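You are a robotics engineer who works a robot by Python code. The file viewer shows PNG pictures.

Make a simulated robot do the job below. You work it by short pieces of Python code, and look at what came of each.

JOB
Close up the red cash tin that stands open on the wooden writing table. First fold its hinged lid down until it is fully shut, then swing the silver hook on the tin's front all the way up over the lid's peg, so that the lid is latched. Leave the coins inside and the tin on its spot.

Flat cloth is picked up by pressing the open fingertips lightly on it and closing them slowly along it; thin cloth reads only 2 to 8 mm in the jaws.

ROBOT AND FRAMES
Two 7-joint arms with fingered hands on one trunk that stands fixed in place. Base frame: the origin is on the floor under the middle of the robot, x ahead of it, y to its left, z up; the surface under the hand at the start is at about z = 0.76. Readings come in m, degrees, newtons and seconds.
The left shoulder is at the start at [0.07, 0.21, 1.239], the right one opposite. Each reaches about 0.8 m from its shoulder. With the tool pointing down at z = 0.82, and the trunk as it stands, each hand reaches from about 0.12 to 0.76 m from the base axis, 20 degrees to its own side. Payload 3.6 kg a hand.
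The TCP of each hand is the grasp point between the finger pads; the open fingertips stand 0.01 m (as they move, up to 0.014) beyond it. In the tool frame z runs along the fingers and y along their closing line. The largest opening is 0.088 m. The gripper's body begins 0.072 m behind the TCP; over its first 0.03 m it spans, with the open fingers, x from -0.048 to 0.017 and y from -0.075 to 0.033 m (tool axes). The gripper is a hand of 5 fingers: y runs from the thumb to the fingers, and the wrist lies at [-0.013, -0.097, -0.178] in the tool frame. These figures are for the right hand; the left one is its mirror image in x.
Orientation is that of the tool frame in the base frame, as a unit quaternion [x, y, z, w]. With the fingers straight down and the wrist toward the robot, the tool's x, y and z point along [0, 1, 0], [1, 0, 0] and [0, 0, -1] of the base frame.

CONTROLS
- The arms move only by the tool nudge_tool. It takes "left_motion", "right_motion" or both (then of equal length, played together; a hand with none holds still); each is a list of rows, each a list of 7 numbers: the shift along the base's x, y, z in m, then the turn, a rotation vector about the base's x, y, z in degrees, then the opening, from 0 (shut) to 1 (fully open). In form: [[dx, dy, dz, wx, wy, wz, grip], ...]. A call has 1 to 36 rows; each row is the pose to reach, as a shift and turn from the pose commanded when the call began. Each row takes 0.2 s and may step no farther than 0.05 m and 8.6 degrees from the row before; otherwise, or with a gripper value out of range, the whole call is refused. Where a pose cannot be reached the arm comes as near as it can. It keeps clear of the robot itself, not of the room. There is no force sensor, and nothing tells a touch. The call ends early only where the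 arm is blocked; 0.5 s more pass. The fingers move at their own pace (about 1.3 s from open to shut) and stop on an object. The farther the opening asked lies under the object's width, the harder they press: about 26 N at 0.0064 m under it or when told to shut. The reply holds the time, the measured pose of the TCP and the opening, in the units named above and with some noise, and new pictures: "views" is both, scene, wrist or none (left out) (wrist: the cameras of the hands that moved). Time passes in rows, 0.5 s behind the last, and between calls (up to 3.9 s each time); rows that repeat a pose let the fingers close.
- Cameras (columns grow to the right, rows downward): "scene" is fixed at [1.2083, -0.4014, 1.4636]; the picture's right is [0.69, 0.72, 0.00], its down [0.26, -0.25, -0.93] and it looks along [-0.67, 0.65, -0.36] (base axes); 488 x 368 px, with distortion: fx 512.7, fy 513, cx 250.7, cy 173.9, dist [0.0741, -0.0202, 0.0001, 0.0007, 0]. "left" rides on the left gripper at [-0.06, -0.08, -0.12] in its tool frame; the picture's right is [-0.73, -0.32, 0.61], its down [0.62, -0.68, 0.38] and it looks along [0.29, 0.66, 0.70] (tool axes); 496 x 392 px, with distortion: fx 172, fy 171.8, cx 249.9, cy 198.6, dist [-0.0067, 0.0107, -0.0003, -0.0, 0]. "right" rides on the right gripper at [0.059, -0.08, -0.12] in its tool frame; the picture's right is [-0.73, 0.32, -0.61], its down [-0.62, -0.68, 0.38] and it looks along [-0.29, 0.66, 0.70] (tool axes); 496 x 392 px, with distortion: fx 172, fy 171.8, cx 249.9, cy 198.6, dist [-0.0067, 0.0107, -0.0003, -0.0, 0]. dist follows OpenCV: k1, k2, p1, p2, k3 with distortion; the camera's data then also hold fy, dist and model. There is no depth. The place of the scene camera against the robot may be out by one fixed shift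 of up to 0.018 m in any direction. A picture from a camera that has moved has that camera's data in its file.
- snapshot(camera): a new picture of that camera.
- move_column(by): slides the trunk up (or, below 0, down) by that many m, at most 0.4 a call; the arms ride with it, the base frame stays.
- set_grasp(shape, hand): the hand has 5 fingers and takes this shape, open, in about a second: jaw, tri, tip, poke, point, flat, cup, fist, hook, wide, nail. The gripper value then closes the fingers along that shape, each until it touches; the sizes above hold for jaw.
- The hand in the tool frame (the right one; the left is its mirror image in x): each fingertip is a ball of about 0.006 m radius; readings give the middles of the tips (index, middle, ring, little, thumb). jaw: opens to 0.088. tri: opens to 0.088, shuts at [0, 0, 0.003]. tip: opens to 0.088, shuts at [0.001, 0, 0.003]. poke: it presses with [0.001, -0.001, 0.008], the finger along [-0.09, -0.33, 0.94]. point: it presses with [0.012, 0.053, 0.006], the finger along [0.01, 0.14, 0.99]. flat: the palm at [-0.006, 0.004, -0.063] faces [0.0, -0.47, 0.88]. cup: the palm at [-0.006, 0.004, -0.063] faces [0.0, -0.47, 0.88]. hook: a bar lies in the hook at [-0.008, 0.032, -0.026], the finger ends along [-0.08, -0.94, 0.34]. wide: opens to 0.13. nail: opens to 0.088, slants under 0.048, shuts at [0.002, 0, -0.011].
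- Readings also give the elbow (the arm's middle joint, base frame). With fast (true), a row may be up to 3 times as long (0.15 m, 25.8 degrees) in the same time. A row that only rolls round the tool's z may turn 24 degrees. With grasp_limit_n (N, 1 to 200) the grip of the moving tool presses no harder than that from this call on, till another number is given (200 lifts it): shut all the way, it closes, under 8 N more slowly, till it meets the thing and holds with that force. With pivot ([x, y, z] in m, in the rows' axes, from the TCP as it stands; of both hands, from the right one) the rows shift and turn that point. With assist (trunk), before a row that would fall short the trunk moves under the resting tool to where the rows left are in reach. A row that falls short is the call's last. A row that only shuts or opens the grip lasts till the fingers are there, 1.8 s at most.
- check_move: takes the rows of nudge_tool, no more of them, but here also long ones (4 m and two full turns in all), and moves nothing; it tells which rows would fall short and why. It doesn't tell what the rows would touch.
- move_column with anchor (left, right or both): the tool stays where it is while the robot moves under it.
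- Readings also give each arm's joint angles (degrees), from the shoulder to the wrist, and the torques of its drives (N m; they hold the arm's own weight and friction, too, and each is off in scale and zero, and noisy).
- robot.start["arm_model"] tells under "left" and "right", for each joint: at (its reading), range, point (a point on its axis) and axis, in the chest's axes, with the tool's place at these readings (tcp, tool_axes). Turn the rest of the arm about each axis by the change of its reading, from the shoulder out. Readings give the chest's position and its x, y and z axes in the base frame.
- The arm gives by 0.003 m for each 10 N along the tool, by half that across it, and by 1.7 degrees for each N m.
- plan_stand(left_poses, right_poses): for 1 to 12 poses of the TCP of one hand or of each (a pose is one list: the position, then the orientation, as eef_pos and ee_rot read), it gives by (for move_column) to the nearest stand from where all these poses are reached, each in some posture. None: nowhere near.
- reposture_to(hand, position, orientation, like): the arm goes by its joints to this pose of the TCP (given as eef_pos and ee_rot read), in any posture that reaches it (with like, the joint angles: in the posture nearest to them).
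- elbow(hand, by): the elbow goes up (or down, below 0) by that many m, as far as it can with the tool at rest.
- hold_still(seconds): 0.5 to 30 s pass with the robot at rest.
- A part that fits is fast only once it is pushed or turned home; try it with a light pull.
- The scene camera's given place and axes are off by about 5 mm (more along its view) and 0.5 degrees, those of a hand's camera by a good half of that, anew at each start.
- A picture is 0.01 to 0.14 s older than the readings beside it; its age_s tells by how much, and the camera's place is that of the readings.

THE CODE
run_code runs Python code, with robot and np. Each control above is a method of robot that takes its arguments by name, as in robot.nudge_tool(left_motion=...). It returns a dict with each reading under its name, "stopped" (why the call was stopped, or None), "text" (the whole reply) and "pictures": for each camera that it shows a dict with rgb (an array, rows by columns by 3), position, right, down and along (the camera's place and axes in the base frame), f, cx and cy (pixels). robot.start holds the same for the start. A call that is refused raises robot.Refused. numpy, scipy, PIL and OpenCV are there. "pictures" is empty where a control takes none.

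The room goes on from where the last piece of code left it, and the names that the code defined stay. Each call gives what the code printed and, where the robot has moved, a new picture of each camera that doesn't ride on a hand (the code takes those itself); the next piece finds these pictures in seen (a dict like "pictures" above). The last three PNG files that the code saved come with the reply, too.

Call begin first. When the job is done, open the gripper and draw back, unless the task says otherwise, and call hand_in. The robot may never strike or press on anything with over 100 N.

Request:
begin()

```text
The code runs in /workdir/runs/start0.
time: 0.0
left_eef_pos: [0.2841, 0.418, 1.2365]
left_ee_rot: [0.708, 0.707, -0.002, 0.001]
left_width: 0.0877
left_shape: jaw
left_fingertips: [[-0.0051, 0.0493, 0.0016], [0.0093, 0.0491, 0.0036], [0.023, 0.0498, 0.0001], [0.0361, 0.048, -0.0157], [-0.0001, -0.0505, 0.0005]]
left_joint angles: [72.5, 127.3, -41.1, 130.4, 113.7, -71.8, 12.9]
left_joint torques: [-1.63, 3.29, 4.33, -2.82, -0.1, 0.42, 0.08]
left_elbow: [-0.0818, 0.4653, 1.3126]
right_eef_pos: [0.4721, 0.0437, 1.1635]
right_ee_rot: [0.707, 0.707, 0.0, 0.002]
right_width: 0.0876
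right_shape: jaw
right_fingertips: [[0.0055, 0.0488, 0.002], [-0.0086, 0.0503, 0.0033], [-0.0232, 0.05, 0.0006], [-0.0363, 0.0478, -0.0159], [0.0001, -0.0503, 0.0002]]
right_joint angles: [118.9, 14.5, -100.3, 107.8, -101.4, 80.8, -85.0]
right_joint torques: [11.89, 1.93, 6.48, -2.18, -0.6, -0.04, 0.06]
right_elbow: [0.3415, -0.2623, 1.3805]
trunk travel left (down, up): [-0.775, 0.165]
chest position: [0.0015, 0.0022, 1.2393]
chest axes: [[1.0, 0.0, -0.0015], [0.0, 1.0, -0.0015], [0.0015, 0.0015, 1.0]]
at 0 s; pictures: scene
```

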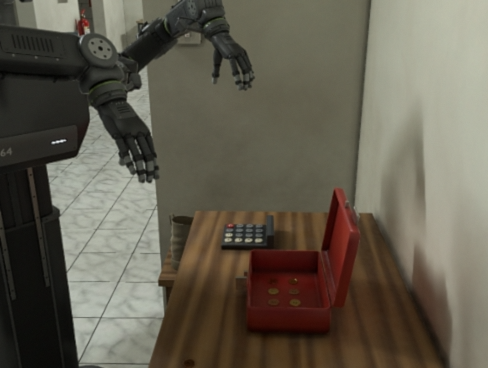

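```python
from PIL import Image
import cv2, json
print(robot.start.keys())
print(robot.start['arm_model'])
def save(p,name,scale=2):
    im=Image.fromarray(np.array(p['rgb']).astype(np.uint8))
    im=im.resize((im.width*scale,im.height*scale),Image.LANCZOS); im.save(name)
P={}
for c in ['scene','left','right']:
    r=robot.snapshot(camera=c)
    p=r['pictures'][c]; P[c]=p
    print(c,{k:v for k,v in p.items() if k!='rgb'})
    save(p,c+'.png')
```

```text
dict_keys(['stopped', 'text', 'time', 'left_eef_pos', 'left_ee_rot', 'left_width', 'left_shape', 'left_fingertips', 'left_joint angles', 'left_joint torques', 'left_elbow', 'right_eef_pos', 'right_ee_rot', 'right_width', 'right_shape', 'right_fingertips', 'right_joint angles', 'right_joint torques', 'right_elbow', 'trunk travel left (down, up)', 'chest position', 'chest axes', 'pictures', 'arm_model'])
{'left': {'at': [72.46, 127.29, -41.08, 130.44, 113.74, -71.84, 12.95], 'range': [[-66.0, 170.0], [-23.0, 147.0], [-147.0, 147.0], [2.0, 144.0], [-164.0, 164.0], [-81.0, 81.0], [-172.0, 172.0]], 'point': [[0.0682, 0.1405, 0.0005], [0.0682, 0.2084, 0.0006], [0.015, 0.2816, 0.0174], [-0.088, 0.464, 0.073], [-0.0008, 0.4692, 0.1166], [0.1827, 0.4269, 0.1779], [0.2159, 0.427, 0.1341]], 'axis': [[0.0, -1.0, -0.0015], [0.2999, -0.0014, 0.954], [0.5779, -0.7953, -0.1829], [0.375, 0.4579, -0.806], [-0.9265, 0.2135, -0.3098], [-0.1787, -0.9743, -0.1371], [-0.6033, -0.0015, 0.7975]], 'slides': [False, False, False, False, False, False, False], 'tcp': [0.2799, 0.4147, 0.0003], 'tool_axes': [[0.0, 1.0, 0.0019], [1.0, 0.0, 0.0019], [0.0019, 0.0019, -1.0]]}, 'right': {'at': [118.87, 14.48, -100.29, 107.79, -101.44, 80.8, -85.03], 'range': [[-66.0, 170.0], [-23.0, 147.0], [-147.0, 147.0], [2.0, 144.0], [-164.0, 164.0], [-81.0, 81.0], [-172.0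, 172.0]], 'point': [[0.0682, -0.1442, 0.0], [0.0682, -0.2121, -0.0001], [0.1461, -0.2352, 0.043], [0.3369, -0.2613, 0.1426], [0.3657, -0.1681, 0.1387], [0.3713, 0.0267, 0.1036], [0.4045, 0.0268, 0.0598]], 'axis': [[0.0, -1.0, -0.0015], [0.4841, 0.0013, -0.875], [0.8472, -0.2507, 0.4684], [-0.4372, 0.1717, 0.8828], [0.0284, 0.9838, -0.1772], [-0.7943, -0.0854, -0.6015], [0.6036, 0.0014, -0.7973]], 'slides': [False, False, False, False, False, False, False], 'tcp': [0.4686, 0.0396, -0.074], 'tool_axes': [[0.0001, 1.0, 0.0018], [1.0, -0.0001, 0.0022], [0.0022, 0.0018, -1.0]]}}
scene {'position': array([ 1.2083, -0.4014,  1.4636]), 'right': array([0.6927, 0.7212, 0.    ]), 'down': array([ 0.2584, -0.2481, -0.9336]), 'along': array([-0.6734,  0.6467, -0.3582]), 'f': 512.7, 'cx': 250.7, 'cy': 173.9, 'fy': 513.0, 'dist': array([ 0.0741, -0.0202,  0.0001,  0.0007,  0.    ]), 'model': 'radial', 'age_s': 0.092}
left {'position': array([0.2023, 0.3583, 1.3574]), 'right': array([-0.3245, -0.7255, -0.6069]), 'down': array([-0.6814,  0.6243, -0.382 ]), 'along': array([ 0.6561,  0.2896, -0.6969]), 'f': 172.0, 'cx': 249.9, 'cy': 198.6, 'fy': 171.8, 'dist': array([-0.0067,  0.0107, -0.0003, -0.    ,  0.    ]), 'model': 'radial', 'age_s': 0.045}
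right {'position': array([0.3919, 0.1043, 1.2835]), 'right': array([ 0.3219, -0.7261,  0.6075]), 'down': array([-0.6817, -0.6231, -0.3834]), 'along': array([ 0.6569, -0.2907, -0.6956]), 'f': 172.0, 'cx': 249.9, 'cy': 198.6, 'fy': 171.8, 'dist': array([-0.0067,  0.0107, -0.0003, -0.    ,  0.    ]), 'model': 'radial', 'age_s': 0.035}
at 0 s; pictures: scene.png, left.png, right.png
```

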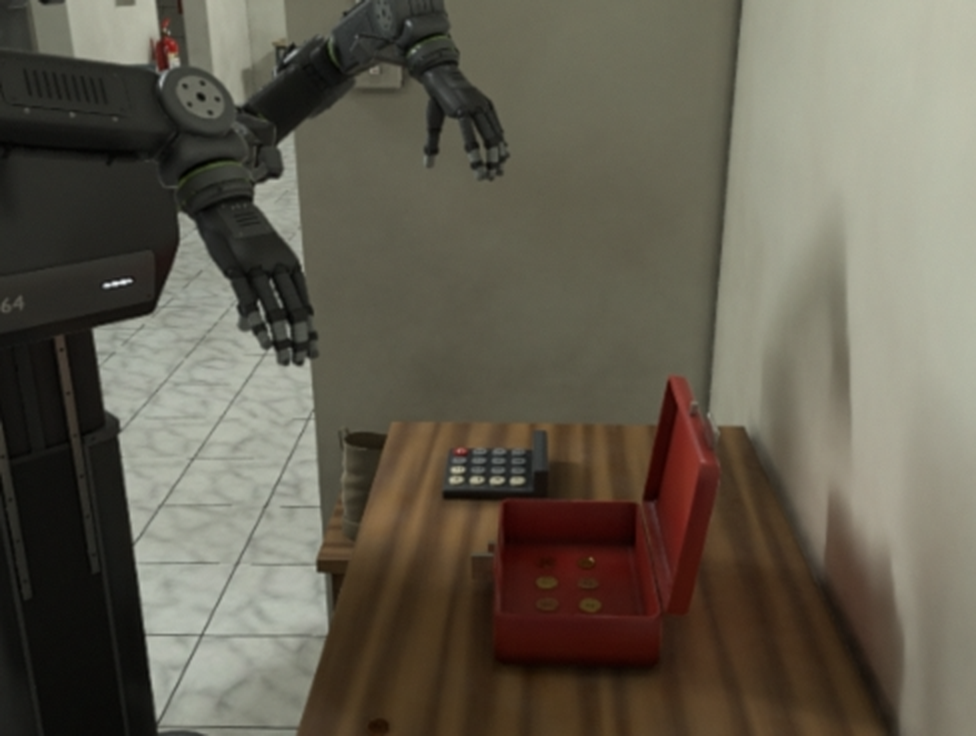

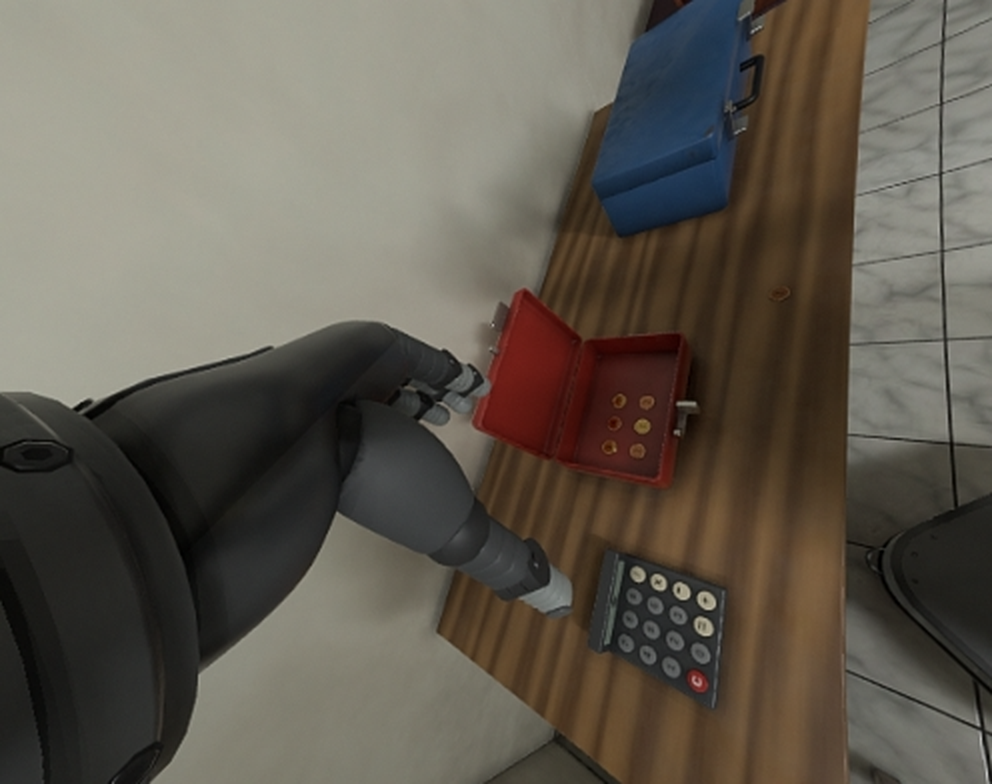

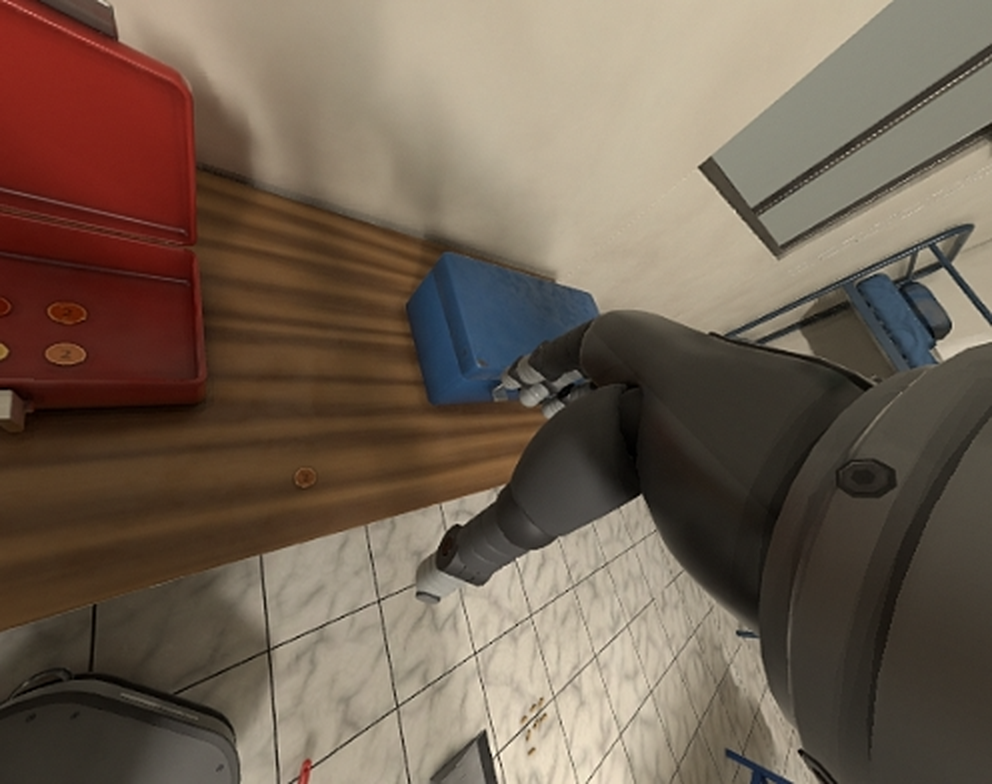

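```python
from scipy.spatial.transform import Rotation as Rot
np.set_printoptions(precision=4,suppress=True,linewidth=150)
def ray(p,u,v):
    K=np.array([[p['f'],0,p['cx']],[0,p['fy'],p['cy']],[0,0,1]])
    x,y=cv2.undistortPoints(np.array([[[u,v]]],float),K,np.array(p['dist'],float))[0,0]
    d=x*np.array(p['right'])+y*np.array(p['down'])+np.array(p['along'])
    return np.array(p['position']),d/np.linalg.norm(d)
def proj(p,X):
    X=np.atleast_2d(X)-np.array(p['position'])
    C=np.stack([X@p['right'],X@p['down'],X@p['along']],1)
    K=np.array([[p['f'],0,p['cx']],[0,p['fy'],p['cy']],[0,0,1]])
    return cv2.projectPoints(C.astype(float),np.zeros(3),np.zeros(3),K,np.array(p['dist'],float))[0][:,0]
def tri(obs):
    A=np.zeros((3,3));b=np.zeros(3);rs=[ray(*o) for o in obs]
    for o,d in rs:
        M=np.eye(3)-np.outer(d,d);A+=M;b+=M@o
    X=np.linalg.solve(A,b)
    return X,[round(float(np.linalg.norm(np.cross(X-o,d))),4) for o,d in rs]
def onz(p,u,v,z):
    o,d=ray(p,u,v);return o+d*(z-o[2])/d[2]
def crop(p,box,name,scale=6,grid=10,pts=None):
    x0,y0,x1,y1=box
    im=Image.fromarray(np.array(p['rgb']).astype(np.uint8)).crop(box).resize(((x1-x0)*scale,(y1-y0)*scale),Image.BICUBIC)
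    a=np.array(im)
    a=np.clip(255*(a/255.)**0.75,0,255).astype(np.uint8).copy()
    for x in range((x0//grid+1)*grid,x1,grid):
        X=int((x-x0+.5)*scale);cv2.line(a,(X,0),(X,6),(255,255,0),1);cv2.putText(a,str(x),(X-12,18),0,0.35,(255,255,0))
    for y in range((y0//grid+1)*grid,y1,grid):
        Y=int((y-y0+.5)*scale);cv2.line(a,(0,Y),(6,Y),(255,255,0),1);cv2.putText(a,str(y),(8,Y+4),0,0.35,(255,255,0))
    if pts is not None:
        for u,v in proj(p,pts):
            if abs(u)<2000 and abs(v)<2000: cv2.circle(a,(int((u-x0+.5)*scale),int((v-y0+.5)*scale)),3,(0,255,0),1)
    Image.fromarray(a).save(name)
crop(P['scene'],(220,175,380,345),'a.png')
crop(P['left'],(225,130,365,260),'b.png',7)
crop(P['right'],(0,0,160,250),'c.png',4)
```

```text
at 0 s; pictures: a.png, b.png, c.png
```

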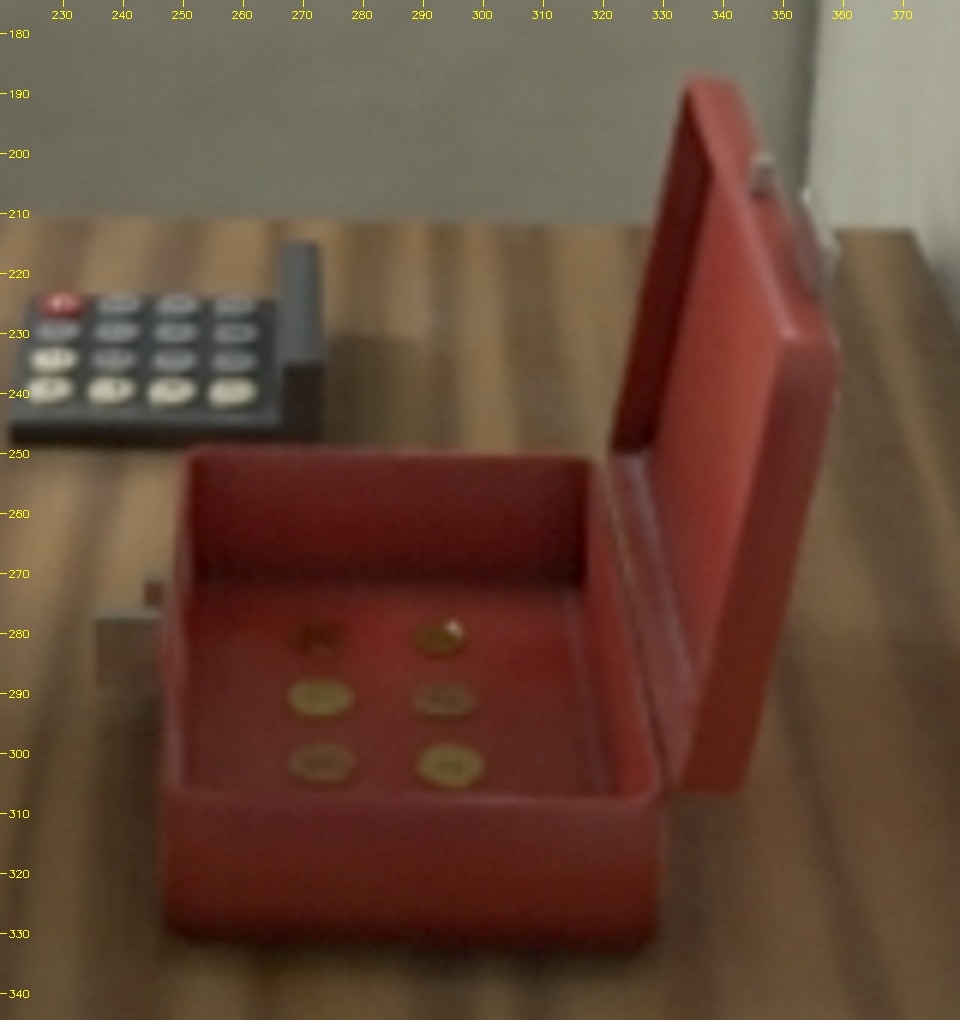

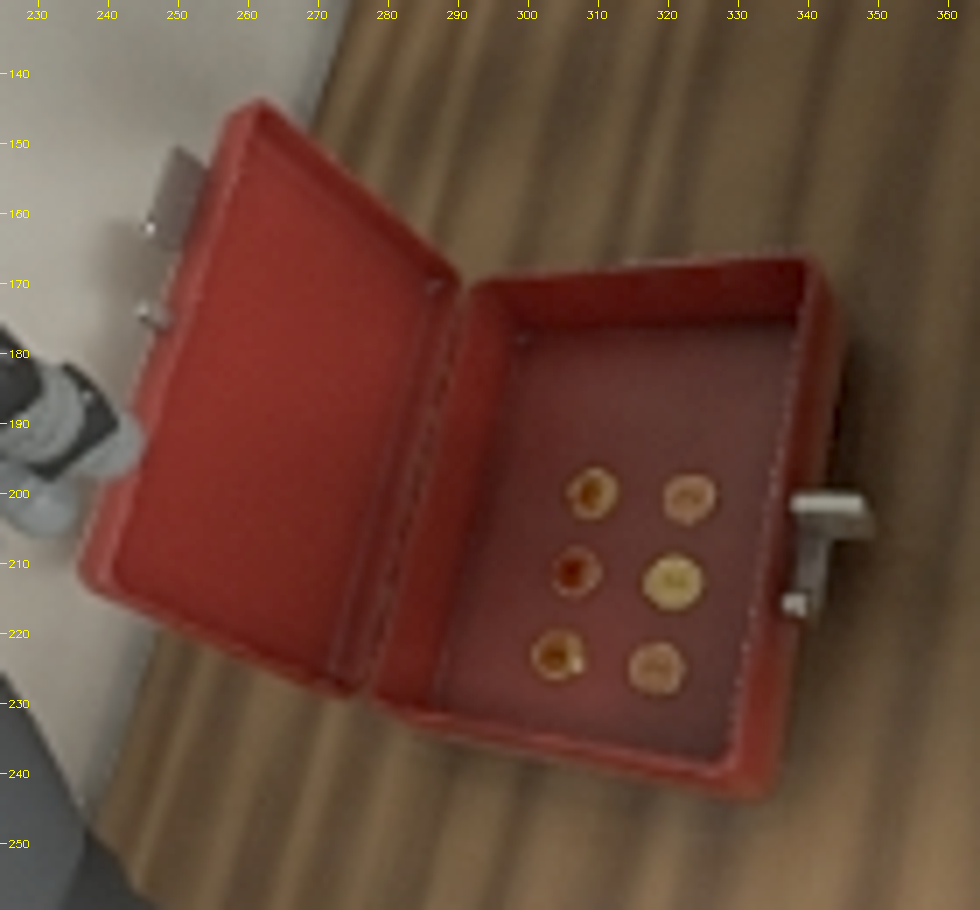

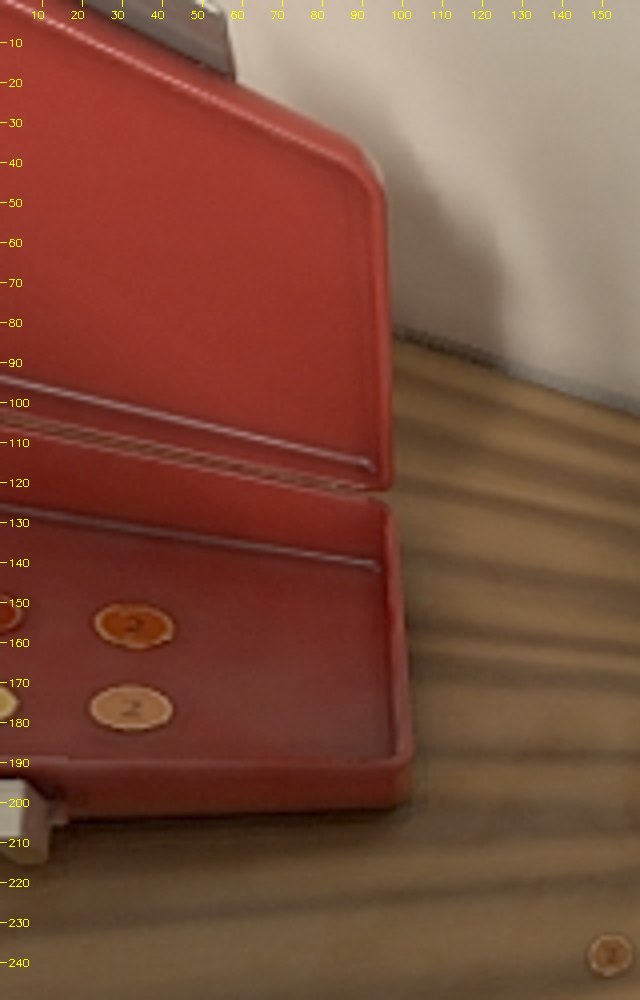

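```python
S,L,R=P['scene'],P['left'],P['right']
pts={'FR':[(S,247,307),(L,341,166),(R,102,190)],
'BR':[(S,330,307),(L,291,170),(R,97,124)],
'FL':[(S,250,249),(L,330,240)],
'BL':[(S,320,251),(L,277.5,229)],
'lidR':[(S,350,230),(L,262,144),(R,94,42)],
'lidL':[(S,334,188),(L,239,213)],
'peg':[(S,346.5,201),(L,245,174)],
'coinA':[(S,273,301.5),(L,323,200.7),(R,32,176.5)],
'coinB':[(S,294.5,302),(L,309,200),(R,33,156)],
'coinout':[(S,189,362.5),(L,390,147),(R,152,238)],
'tab':[(S,236,277),(L,348,201)],
'piv':[(S,244,271),(L,338,216)]}
for k,o in pts.items():
    print(k,*tri(o), tri(o[1:])[0] if len(o)==3 else '')
```

```text
FR [0.549  0.2357 0.8179] [0.0123, 0.0028, 0.01] [0.5461 0.2404 0.8311]
BR [0.6721 0.3618 0.8234] [0.0157, 0.0061, 0.0097] [0.6731 0.3671 0.8301]
FL [0.372  0.406  0.8128] [0.0051, 0.0051] 
BL [0.5016 0.5308 0.8139] [0.0072, 0.0072] 
lidR [0.6893 0.3792 1.0026] [0.0109, 0.0021, 0.0093] [0.6879 0.3817 1.0088]
lidL [0.5195 0.5525 0.9913] [0.0114, 0.0114] 
peg [0.613  0.4719 1.0108] [0.0103, 0.0103] 
coinA [0.5157 0.3503 0.7611] [0.0128, 0.003, 0.0107] [0.5128 0.3525 0.7774]
coinB [0.5516 0.3859 0.7616] [0.0136, 0.004, 0.0102] [0.5488 0.388  0.7763]
coinout [0.5367 0.086  0.7531] [0.0085, 0.0015, 0.0096] [0.5327 0.093  0.7683]
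tab [0.4404 0.2943 0.8094] [0.0044, 0.0044] 
piv [0.4218 0.3419 0.7982] [0.0079, 0.0079]
at 0 s; pictures: none, as the robot has not moved
```

```python
from scipy.spatial.transform import Slerp
O=np.array([0.458,0.326,0.0]); yaw=np.radians(45)
A=np.array([np.cos(yaw),np.sin(yaw),0]);B=np.array([-np.sin(yaw),np.cos(yaw),0]);Z=np.array([0,0,1.])
def W(a,b,z): return O+a*A+b*B+z*Z
def Wd(a,b,z): return a*A+b*B+z*Z
def T(X): X=np.array(X)-O; return np.array([X@A,X@B,X@Z]).T
def ori(y,z):
    z=np.array(z,float);z/=np.linalg.norm(z);y=np.array(y,float);y-=z*(y@z);y/=np.linalg.norm(y)
    return Rot.from_matrix(np.stack([np.cross(y,z),y,z],1))
cmd={h:[np.array(robot.start[h+'_eef_pos']),Rot.from_quat(robot.start[h+'_ee_rot']),1.0] for h in ['left','right']}
last=robot.start
def mkrows(h,wps,step=0.03,astep=6):
    p0,r0,g0=cmd[h];rows=[];p,r,g=p0,r0,g0
    for (p1,r1,g1) in wps:
        if p1 is None:p1=p
        if r1 is None:r1=r
        if g1 is None:g1=g
        dr=(r1*r.inv()).as_rotvec()
        n=max(1,int(np.ceil(max(np.linalg.norm(p1-p)/step,np.degrees(np.linalg.norm(dr))/astep)-1e-6)))
        for i in range(1,n+1):
            t=i/n;pp=p+(p1-p)*t;rr=Rot.from_rotvec(dr*t)*r
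            rows.append((pp,rr,g+(g1-g)*t))
        p,r,g=p1,r1,g1
    return rows
def rel(h,rows):
    p0,r0,_=cmd[h]
    return [[*map(float,pp-p0),*map(float,np.degrees((rr*r0.inv()).as_rotvec())),float(g)] for pp,rr,g in rows]
def status(h,r):
    pm=np.array(r[h+'_eef_pos']);rm=Rot.from_quat(r[h+'_ee_rot'])
    print(h,'t',r['time'],'tin',T(pm),'err',T(pm)-T(cmd[h][0]),'rerr',round(np.degrees((rm*cmd[h][1].inv()).magnitude()),1),'w',r[h+'_width'],'stopped',r['stopped'])
    print('   q',r[h+'_joint angles'],'tau',r[h+'_joint torques'],'elbow',r[h+'_elbow'])
def go(h,wps,step=0.03,astep=6,**kw):
    global last
    rows=mkrows(h,wps,step,astep)
    while rows:
        ch,rows=rows[:36],rows[36:]
        r=robot.nudge_tool(**{h+'_motion':rel(h,ch)},**kw);last=r
        cmd[h]=list(ch[-1])
        if r['stopped']:
            status(h,r);print(r['text'])
            cmd[h]=[np.array(r[h+'_eef_pos']),Rot.from_quat(r[h+'_ee_rot']),ch[-1][2]]
            return r
    status(h,r)
    return r
def chk(h,wps):
    rows=mkrows(h,wps,0.06,12)
    r=robot.check_move(**{h+'_motion':rel(h,rows[:36])});print(r['text'])
def snap(c):
    return robot.snapshot(camera=c)['pictures'][c]
Rd=ori(A,-Z)
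chk('left',[(W(-0.10,0.10,0.97),Rd,1)])
chk('right',[(W(-0.12,-0.15,0.95),Rd,1)])
```

```text
left hand would fall short: row 2, 3, 4, 5 (row 2: joint 4 at its end (1 is at the shoulder); short by 0.039 m and 7.0 degrees; the last pose is in reach with the trunk moved by 0.15 m; with assist the robot looks for a place from which the rows are in reach)
left fingertips at the last pose, as now bent (base frame): [[0.353, 0.356, 0.97], [0.344, 0.367, 0.969], [0.334, 0.377, 0.972], [0.323, 0.384, 0.988], [0.279, 0.29, 0.97]]
every row is in reach
right fingertips at the last pose, as now bent (base frame): [[0.509, 0.171, 0.949], [0.52, 0.162, 0.947], [0.53, 0.152, 0.95], [0.537, 0.142, 0.966], [0.443, 0.098, 0.95]]
at 0 s; pictures: scene
```

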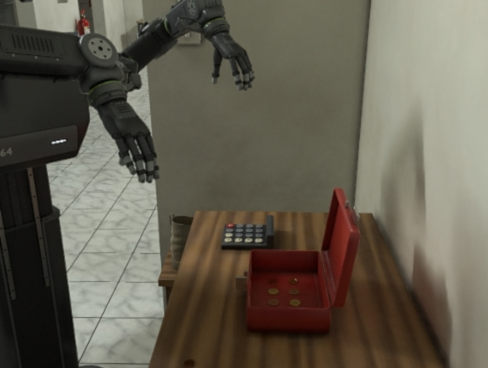

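```python
r=robot.move_column(by=0.12);print(r['text'])
for h in cmd: cmd[h][0]=cmd[h][0]+np.array([0,0,0.12])
status('left',r);status('right',r)
chk('left',[(W(-0.10,0.10,0.95),Rd,1)])
chk('right',[(W(-0.12,-0.15,0.95),Rd,1)])
R2=ori(Wd(1,0.8,0),-Z)
chk('right',[(W(-0.08,-0.12,0.90),R2,1)])
```

```text
time: 1.9
left_eef_pos: [0.284, 0.418, 1.3552]
left_ee_rot: [0.708, 0.707, -0.002, 0.001]
left_width: 0.0877
left_shape: jaw
left_fingertips: [[-0.0051, 0.0493, 0.0016], [0.0093, 0.0491, 0.0036], [0.023, 0.0498, 0.0001], [0.0361, 0.048, -0.0157], [-0.0001, -0.0505, 0.0005]]
left_joint angles: [72.4, 127.4, -41.2, 130.5, 113.7, -71.6, 13.0]
left_joint torques: [-1.86, 3.68, 4.5, -2.87, -0.02, 0.39, 0.05]
left_elbow: [-0.084, 0.467, 1.4321]
right_eef_pos: [0.472, 0.0431, 1.2816]
right_ee_rot: [0.707, 0.707, -0.001, 0.001]
right_width: 0.0876
right_shape: jaw
right_fingertips: [[0.0055, 0.0488, 0.002], [-0.0086, 0.0503, 0.0033], [-0.0232, 0.05, 0.0006], [-0.0363, 0.0478, -0.0159], [0.0001, -0.0503, 0.0002]]
right_joint angles: [118.8, 14.4, -100.4, 107.7, -101.4, 80.7, -85.1]
right_joint torques: [11.94, 1.55, 5.68, -2.71, -0.54, -0.1, 0.07]
right_elbow: [0.3405, -0.2617, 1.4996]
trunk travel left (down, up): [-0.895, 0.045]
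chest position: [0.0006, 0.002, 1.3597]
chest axes: [[1.0, 0.0, -0.0012], [0.0, 1.0, -0.0014], [0.0012, 0.0014, 1.0]]
left t 1.9 tin [-0.058   0.1881  1.3552] err [-0.0001  0.0001 -0.0013] rerr 0.0 w 0.0877 stopped None
   q [72.4, 127.4, -41.2, 130.5, 113.7, -71.6, 13.0] tau [-1.86, 3.68, 4.5, -2.87, -0.02, 0.39, 0.05] elbow [-0.084, 0.467, 1.4321]
right t 1.9 tin [-0.1901 -0.2099  1.2816] err [-0.0005 -0.0004 -0.0019] rerr 0.2 w 0.0876 stopped None
   q [118.8, 14.4, -100.4, 107.7, -101.4, 80.7, -85.1] tau [11.94, 1.55, 5.68, -2.71, -0.54, -0.1, 0.07] elbow [0.3405, -0.2617, 1.4996]
left hand would fall short: row 2, 3, 4, 5, 6, 7 (row 2: joint 4 at its end (1 is at the shoulder); short by 0.034 m and 3.0 degrees; another posture of the arm reaches the last pose; with assist the robot looks for a place from which the rows are in reach)
left fingertips at the last pose, as now bent (base frame): [[0.353, 0.356, 0.95], [0.344, 0.367, 0.949], [0.334, 0.377, 0.952], [0.323, 0.384, 0.968], [0.279, 0.29, 0.95]]
every row is in reach
right fingertips at the last pose, as now bent (base frame): [[0.509, 0.171, 0.949], [0.52, 0.162, 0.947], [0.53, 0.152, 0.95], [0.537, 0.142, 0.966], [0.443, 0.098, 0.95]]
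right hand would fall short: row 6, 7 (row 6: joint 7 at its end (1 is at the shoulder); short by 0.005 m and 1.0 degrees; another posture of the arm reaches the last pose; with assist the robot looks for a place from which the rows are in reach)
right fingertips at the last pose, as now bent (base frame): [[0.485, 0.232, 0.899], [0.499, 0.231, 0.897], [0.513, 0.23, 0.9], [0.526, 0.227, 0.916], [0.479, 0.133, 0.9]]
at 2 s; pictures: scene
```

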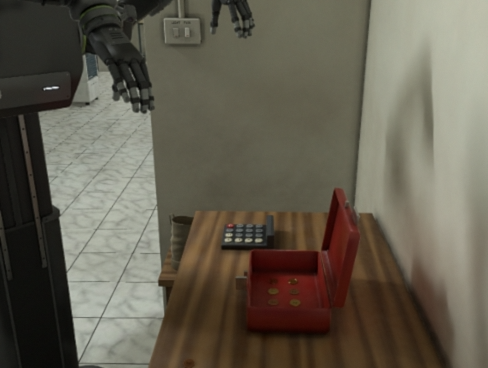

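```python
from scipy.optimize import least_squares
AM=robot.start['arm_model']
def fk(h,q,cz=None):
    m=AM[h];Rm=np.eye(3);t=np.zeros(3);pts=[]
    for i in range(7):
        ax=np.array(m['axis'][i]);ax=ax/np.linalg.norm(ax);pt=np.array(m['point'][i])
        pts.append(Rm@pt+t)
        Ri=Rot.from_rotvec(ax*np.radians(q[i]-m['at'][i])).as_matrix()
        t=t+Rm@(pt-Ri@pt);Rm=Rm@Ri
    C=np.array(last['chest axes']).T;c=np.array(last['chest position']).copy()
    if cz is not None:c[2]=cz
    return C@(Rm@np.array(m['tcp'])+t)+c, Rot.from_matrix(C@Rm@np.array(m['tool_axes']).T), np.array([C@x+c for x in pts])
def ik(h,p,r,q0,cz=None,w=0.0003):
    rg=np.array(AM[h]['range']);mid=rg.mean(1);hw=(rg[:,1]-rg[:,0])/2
    def f(q):
        pp,rr,_=fk(h,q,cz)
        return np.r_[(pp-p)*10,(rr*r.inv()).as_rotvec()*2,0.02*((q-mid)/hw)**3]
    s=least_squares(f,np.clip(q0,rg[:,0]+1,rg[:,1]-1),bounds=(rg[:,0],rg[:,1]),x_scale=30,max_nfev=60)
    pp,rr,pts=fk(h,s.x,cz)
    return s.x,np.linalg.norm(pp-p)+0.2*(rr*r.inv()).magnitude(),pts
def iks(h,p,r,cz=None,n=10):
    rg=np.array(AM[h]['range']);out=[];rs=np.random.RandomState(0)
    for i in range(n):
        q,e,pts=ik(h,p,r,rs.uniform(rg[:,0],rg[:,1]),cz)
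        if e<0.003 and not any(np.abs(q-o).max()<10 for o in out):
            out.append(q);print('  ',np.round(q),'margin',round(np.min(np.minimum(q-rg[:,0],rg[:,1]-q))),'elbow',pts[3])
    return out
last=r
print(fk('left',r['left_joint angles'])[0],fk('right',r['right_joint angles'])[0])
iks('left',W(-0.10,0.10,0.95),Rd)
r=go('right',[(W(-0.12,-0.10,0.93),Rd,1)])
p=snap('right');R1=p;save(p,'a.png')
```

```text
[0.2807 0.4168 1.3586] [0.4692 0.0417 1.284 ]
   [-26.  -2.  13. 133. -16. -75.  33.] margin 6 elbow [-0.0423  0.2084  1.0725]
right t 5.8 tin [-0.1205 -0.1004  0.9318] err [-0.0005 -0.0004  0.0018] rerr 0.2 w 0.0878 stopped None
   q [69.2, -2.6, -113.4, 78.3, -145.3, 43.2, -112.8] tau [12.8, -1.16, 5.54, 1.45, -0.5, -0.22, 0.14] elbow [0.3505, -0.1731, 1.239]
at 6 s; pictures: scene, a.png
```

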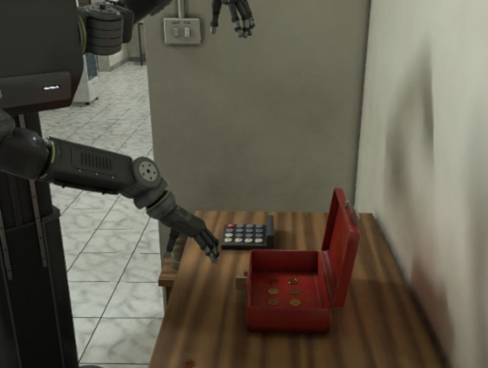

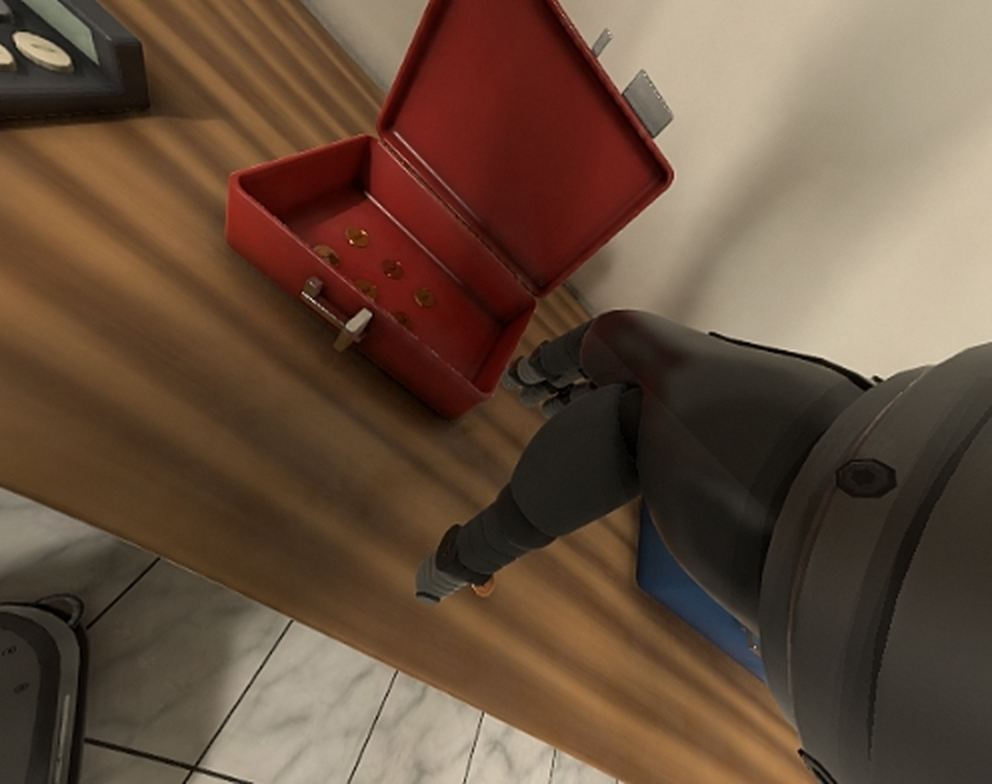

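```python
def tilt(deg,yawd=0):
    r=Rot.from_rotvec(-B*np.radians(deg))*Rd
    return Rot.from_rotvec(Z*np.radians(yawd))*r
print(tilt(40).as_matrix())
wp=[(W(-0.07,-0.07,0.87),tilt(35),1)]
chk('right',wp)
r=go('right',wp)
p=snap('right');R2=p;save(p,'a.png')
print(T(p['position']))
```

```text
[[-0.7071  0.5417  0.4545]
 [ 0.7071  0.5417  0.4545]
 [-0.      0.6428 -0.766 ]]
right hand would fall short: row 1, 2, 3 (row 1: joint 5 at its end (1 is at the shoulder); short by 0.006 m and 3.0 degrees; another posture of the arm reaches the last pose; with assist the robot looks for a place from which the rows are in reach)
right fingertips at the last pose, as now bent (base frame): [[0.482, 0.258, 0.897], [0.493, 0.249, 0.897], [0.502, 0.238, 0.899], [0.504, 0.221, 0.911], [0.428, 0.197, 0.841]]
right t 6.8 tin [-0.1086 -0.0932  0.9164] err [-0.0386 -0.0232  0.0464] rerr 26.3 w 0.0878 stopped None
   q [63.8, -2.1, -113.3, 76.4, -164.0, 39.9, -102.0] tau [12.66, -1.75, 5.86, 1.48, -0.49, -0.2, 0.1] elbow [0.341, -0.1714, 1.2134]
[-0.2039 -0.0349  1.0204]
at 7 s; pictures: scene, a.png
```

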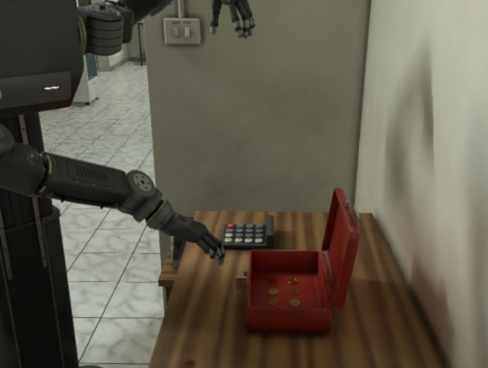

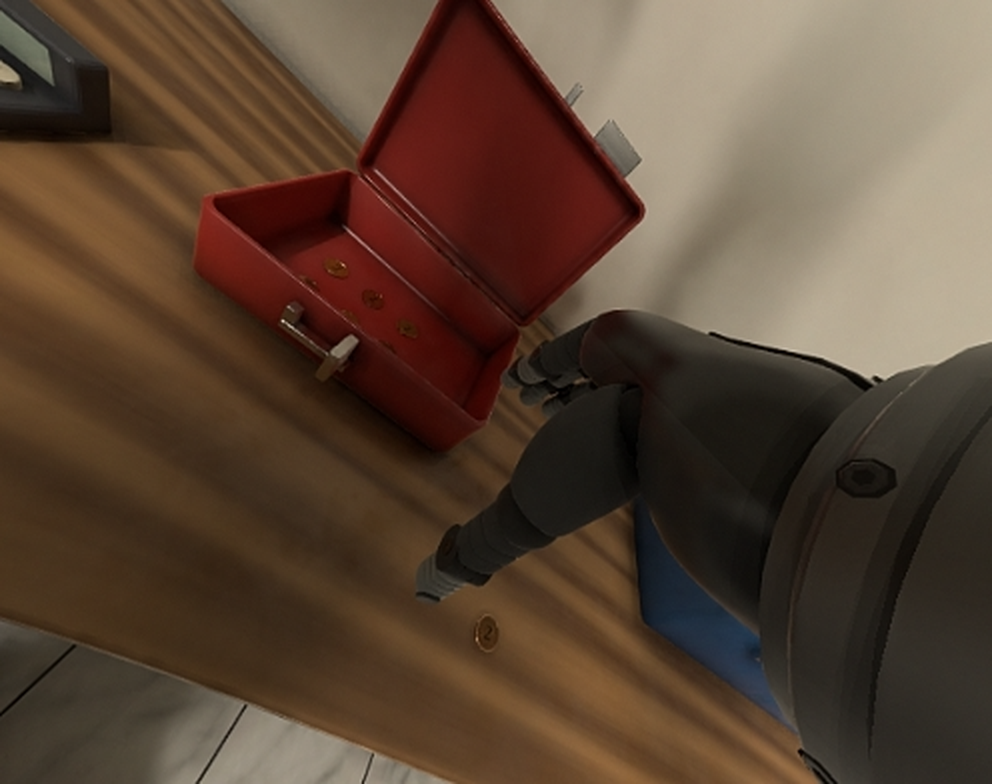

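```python
print(r['text']);print(r.keys())
cmd['right']=[np.array(r['right_eef_pos']),Rot.from_quat(r['right_ee_rot']),1]
for cz in [1.36,1.2]:
    print('cz',cz)
    print('right look');iks('right',W(-0.07,-0.07,0.87),tilt(35),cz,16)
crop(R2,(125,135,195,205),'a.png',12,5)
crop(R1,(135,120,205,190),'b.png',12,5)
```

```text
time: 6.8
left_eef_pos: [0.2842, 0.4184, 1.3562]
left_ee_rot: [0.708, 0.707, -0.002, 0.001]
left_width: 0.0877
left_shape: jaw
left_fingertips: [[-0.0051, 0.0493, 0.0016], [0.0093, 0.0491, 0.0036], [0.023, 0.0498, 0.0001], [0.0361, 0.048, -0.0157], [-0.0001, -0.0505, 0.0005]]
left_joint angles: [72.3, 127.3, -40.9, 130.5, 113.8, -71.8, 13.1]
left_joint torques: [-1.61, 3.13, 4.69, -2.6, -0.05, 0.36, 0.11]
left_elbow: [-0.084, 0.467, 1.4321]
right_eef_pos: [0.4471, 0.1833, 0.9164]
right_ee_rot: [0.382, 0.921, 0.071, 0.027]
right_width: 0.0878
right_shape: jaw
right_fingertips: [[0.0055, 0.0488, 0.002], [-0.0086, 0.0503, 0.0033], [-0.0232, 0.05, 0.0006], [-0.0363, 0.0478, -0.0159], [0.0001, -0.0503, 0.0002]]
right_joint angles: [63.8, -2.1, -113.3, 76.4, -164.0, 39.9, -102.0]
right_joint torques: [12.66, -1.75, 5.86, 1.48, -0.49, -0.2, 0.1]
right_elbow: [0.341, -0.1714, 1.2134]
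right hand out of reach, approached as far as the arm can: row 2 (row 2: joint 5 at its end (1 is at the shoulder); short by 0.006 m and 3.0 degrees)
right joints allow a turn about the tool's z of: [60.0, -60.0]
trunk travel left (down, up): [-0.895, 0.045]
chest position: [0.0028, 0.0025, 1.3591]
chest axes: [[1.0, 0.0, -0.0016], [0.0, 1.0, -0.0022], [0.0016, 0.0022, 1.0]]
dict_keys(['stopped', 'text', 'time', 'left_eef_pos', 'left_ee_rot', 'left_width', 'left_shape', 'left_fingertips', 'left_joint angles', 'left_joint torques', 'left_elbow', 'right_eef_pos', 'right_ee_rot', 'right_width', 'right_shape', 'right_fingertips', 'right_joint angles', 'right_joint torques', 'right_elbow', 'right hand out of reach, approached as far as the arm can', "right joints allow a turn about the tool's z of", 'trunk travel left (down, up)', 'chest position', 'chest axes', 'pictures'])
cz 1.36
right look
   [ 28.  -8. -78.  50. -74. -19. 109.] margin 15 elbow [ 0.2167 -0.1374  1.0984]
   [  10.  -20.  -34.   50.  106.   -4. -119.] margin 3 elbow [ 0.1441 -0.0888  1.0863]
   [ 26.  -9. -74.  50. 103.  17. -73.] margin 14 elbow [ 0.2098 -0.1355  1.0952]
cz 1.2
right look
   [ 33.   1. -73.  89. -17. -38.  51.] margin 24 elbow [ 0.2443 -0.1869  0.9464]
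at 7 s; pictures: a.png, b.png
```

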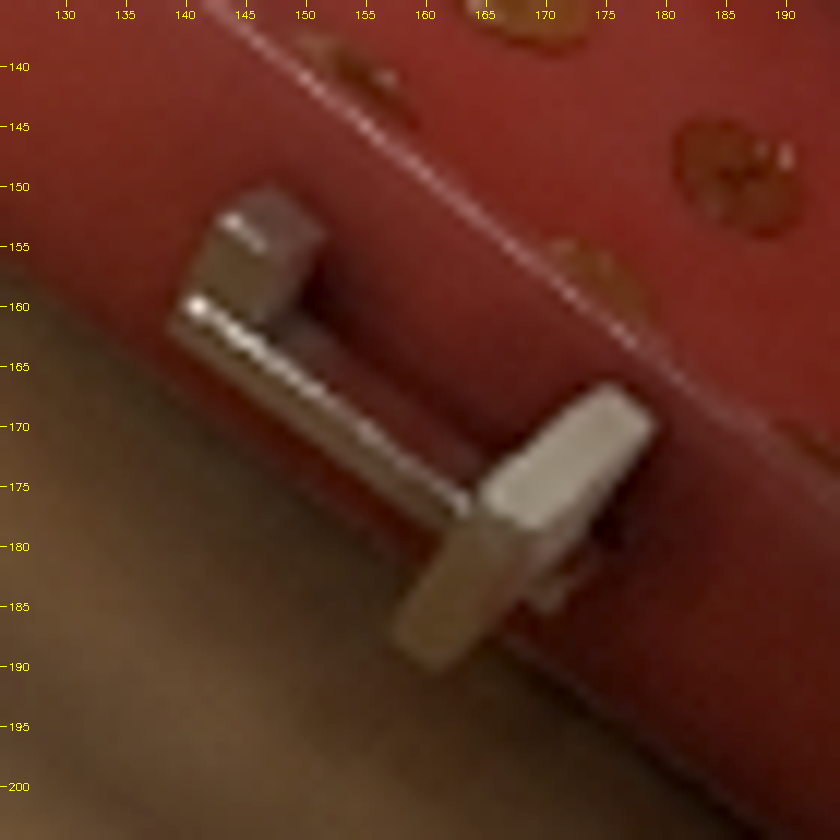

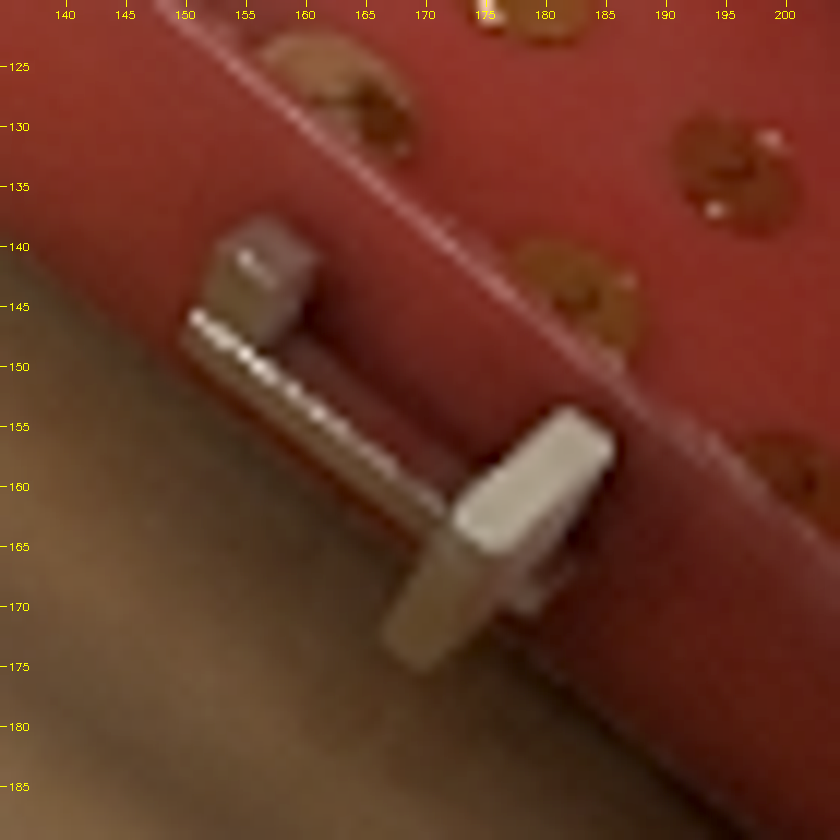

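```python
_go=go
def go(h,wps,step=0.03,astep=6,**kw):
    global last
    rows=mkrows(h,wps,step,astep)
    while rows:
        ch,rows=rows[:36],rows[36:]
        r=robot.nudge_tool(**{h+'_motion':rel(h,ch)},**kw);last=r
        cmd[h]=list(ch[-1])
        odd=[k for k in r if 'reach' in k or 'block' in k or 'short' in k]
        if r['stopped'] or odd:
            status(h,r);print('!!!',[(k,r[k]) for k in odd])
            cmd[h]=[np.array(r[h+'_eef_pos']),Rot.from_quat(r[h+'_ee_rot']),ch[-1][2]]
            r['bad']=True
            return r
    status(h,r)
    return r
crop(R1,(105,55,285,220),'a.png',6,10)
crop(R1,(255,0,355,110),'b.png',9,5)
crop(R2,(85,0,335,235),'c.png',4,10)
```

```text
at 7 s; pictures: a.png, b.png, c.png
```

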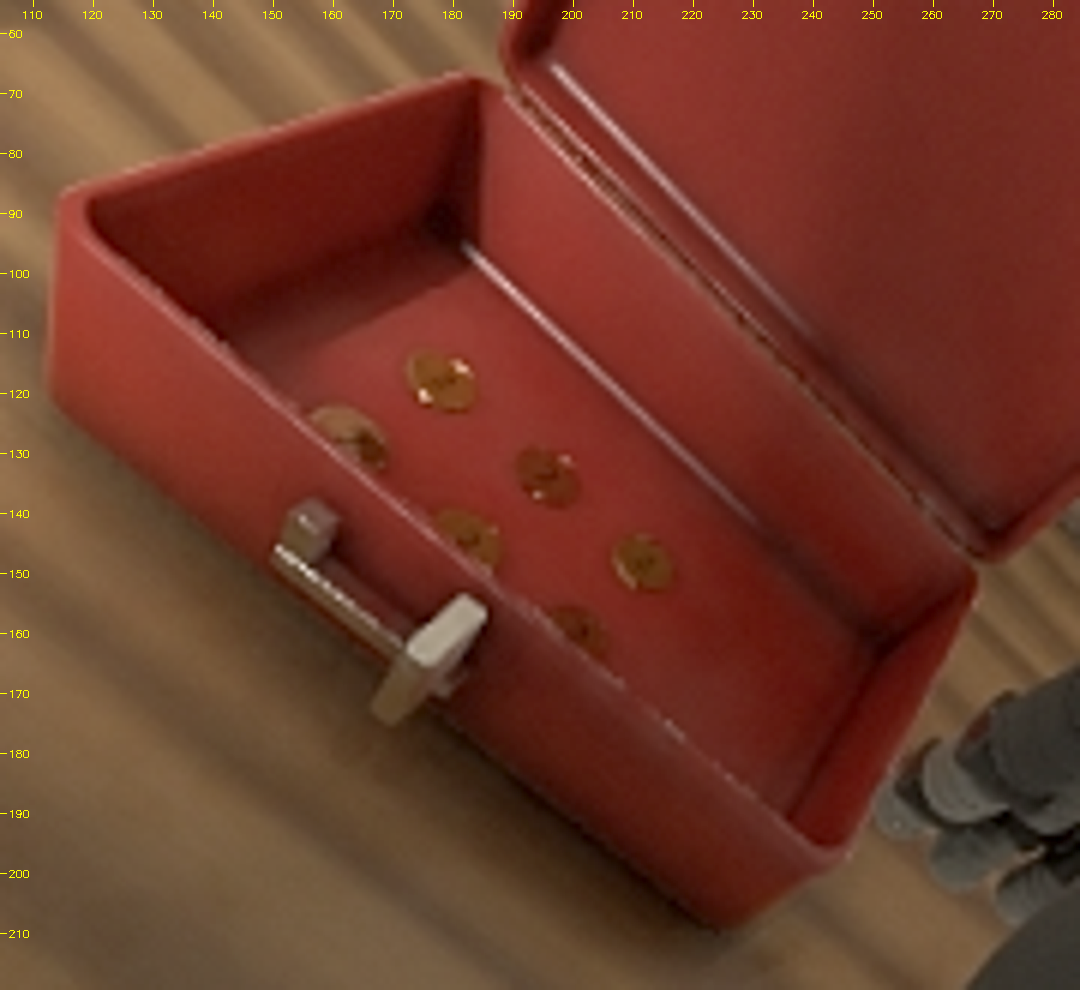

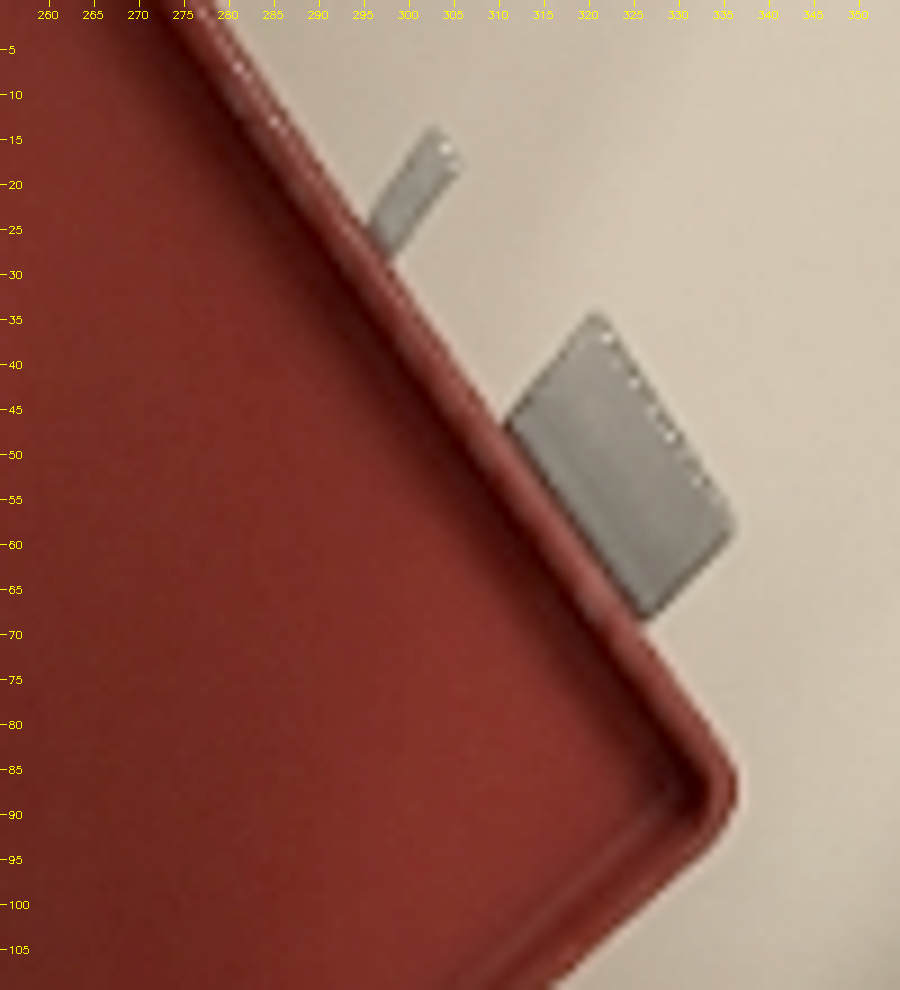

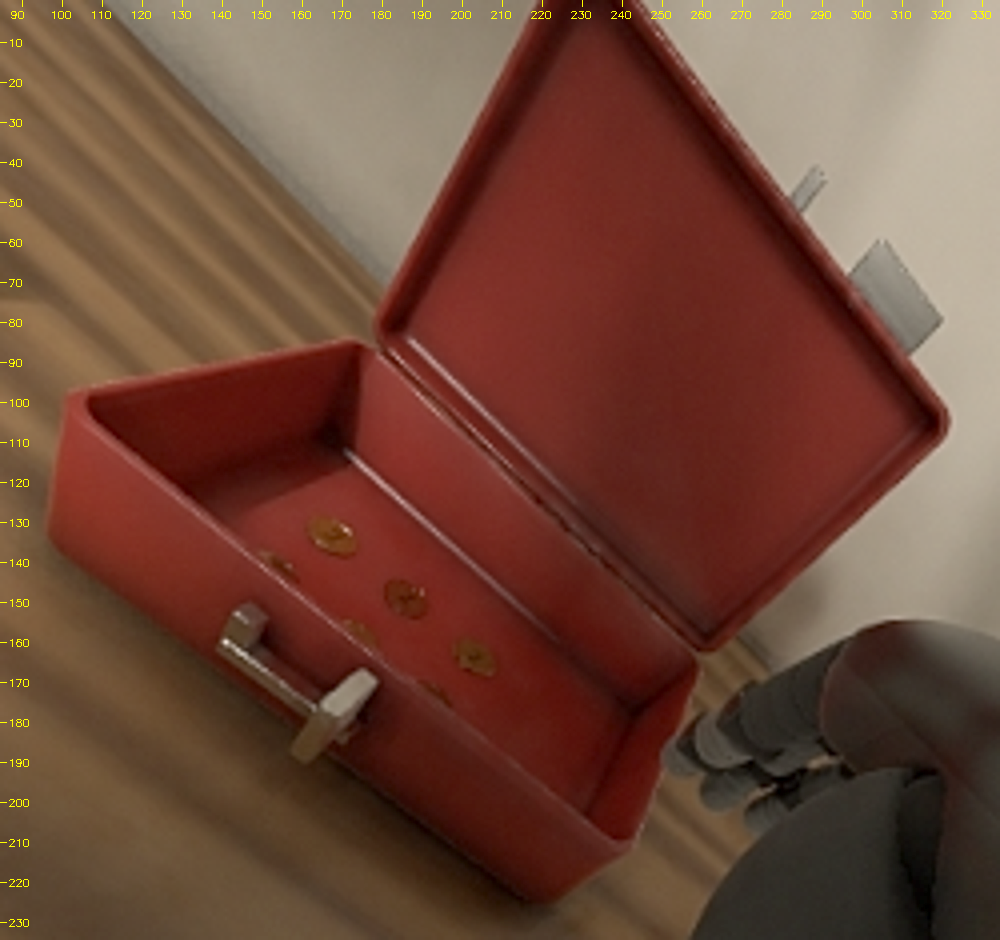

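```python
pts={'FR':[(L,341,166),(R,102,190),(R1,244,198.5),(R2,242,212.5)],
'BR':[(L,291,170),(R,97,124),(R1,267.5,149),(R2,259,163)],
'FL':[(L,330,240.5),(R1,114,86),(R2,101,97)],
'BL':[(L,277.5,229),(R1,184,65.5),(R2,174,83.5)],
'lidR':[(L,262,144),(R,94,42),(R1,337,88),(R2,323,105)],
'pegtip':[(L,245,174),(R1,304,16),(R2,290,43)],
'tabL':[(L,245.5,162.5),(R1,321,34),(R2,305,59)],
'tabR':[(L,250,150.5),(R1,337,58),(R2,321,79.5)],
'coinB':[(L,309,200),(R,33,156),(R1,211.7,148),(R2,203,163.7)],
'coinB3':[(L,304,223),(R1,178,118),(R2,167.5,133.5)],
'coinout':[(L,390,147),(R,152,238),(R2,243,316.5)],
'wingtopfront':[(L,348,201),(R1,174,163.7),(R2,166.7,177.2)],
'wingtopback':[(L,338,201),(R1,183.8,155),(R2,177,168)],
'nosetop':[(L,338,215.7),(R1,156.5,140.5),(R2,147,153)]}
for k,o in pts.items():
    X,e=tri(o);print(k,T(X),e)
```

```text
FR [ 0.0026 -0.1243  0.8262] [0.0018, 0.0036, 0.0014, 0.0007]
BR [ 0.1842 -0.1226  0.8244] [0.003, 0.0031, 0.0026, 0.0024]
FL [-0.0024  0.1207  0.832 ] [0.0029, 0.0018, 0.0012]
BL [0.1701 0.1206 0.8303] [0.0043, 0.0019, 0.0024]
lidR [ 0.2063 -0.1247  1.0042] [0.0034, 0.005, 0.0017, 0.0006]
pegtip [ 0.2168 -0.0027  1.0204] [0.0003, 0.0008, 0.0005]
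tabL [ 0.2258 -0.041   1.0251] [0.0015, 0.0008, 0.0009]
tabR [ 0.2244 -0.0878  1.0253] [0.0001, 0.0006, 0.0006]
coinB [ 0.111  -0.0206  0.7671] [0.0025, 0.0042, 0.002, 0.0018]
coinB3 [0.1085 0.0697 0.7683] [0.0024, 0.0013, 0.0011]
coinout [-0.1129 -0.2196  0.7642] [0.0028, 0.0058, 0.0031]
wingtopfront [-0.0351 -0.0021  0.8257] [0.0014, 0.0004, 0.001]
wingtopback [-0.0074 -0.0016  0.8231] [0.0014, 0.0007, 0.0007]
nosetop [-0.0111  0.0418  0.8127] [0.0012, 0.0008, 0.0006]
at 7 s; pictures: none, as the robot has not moved
```

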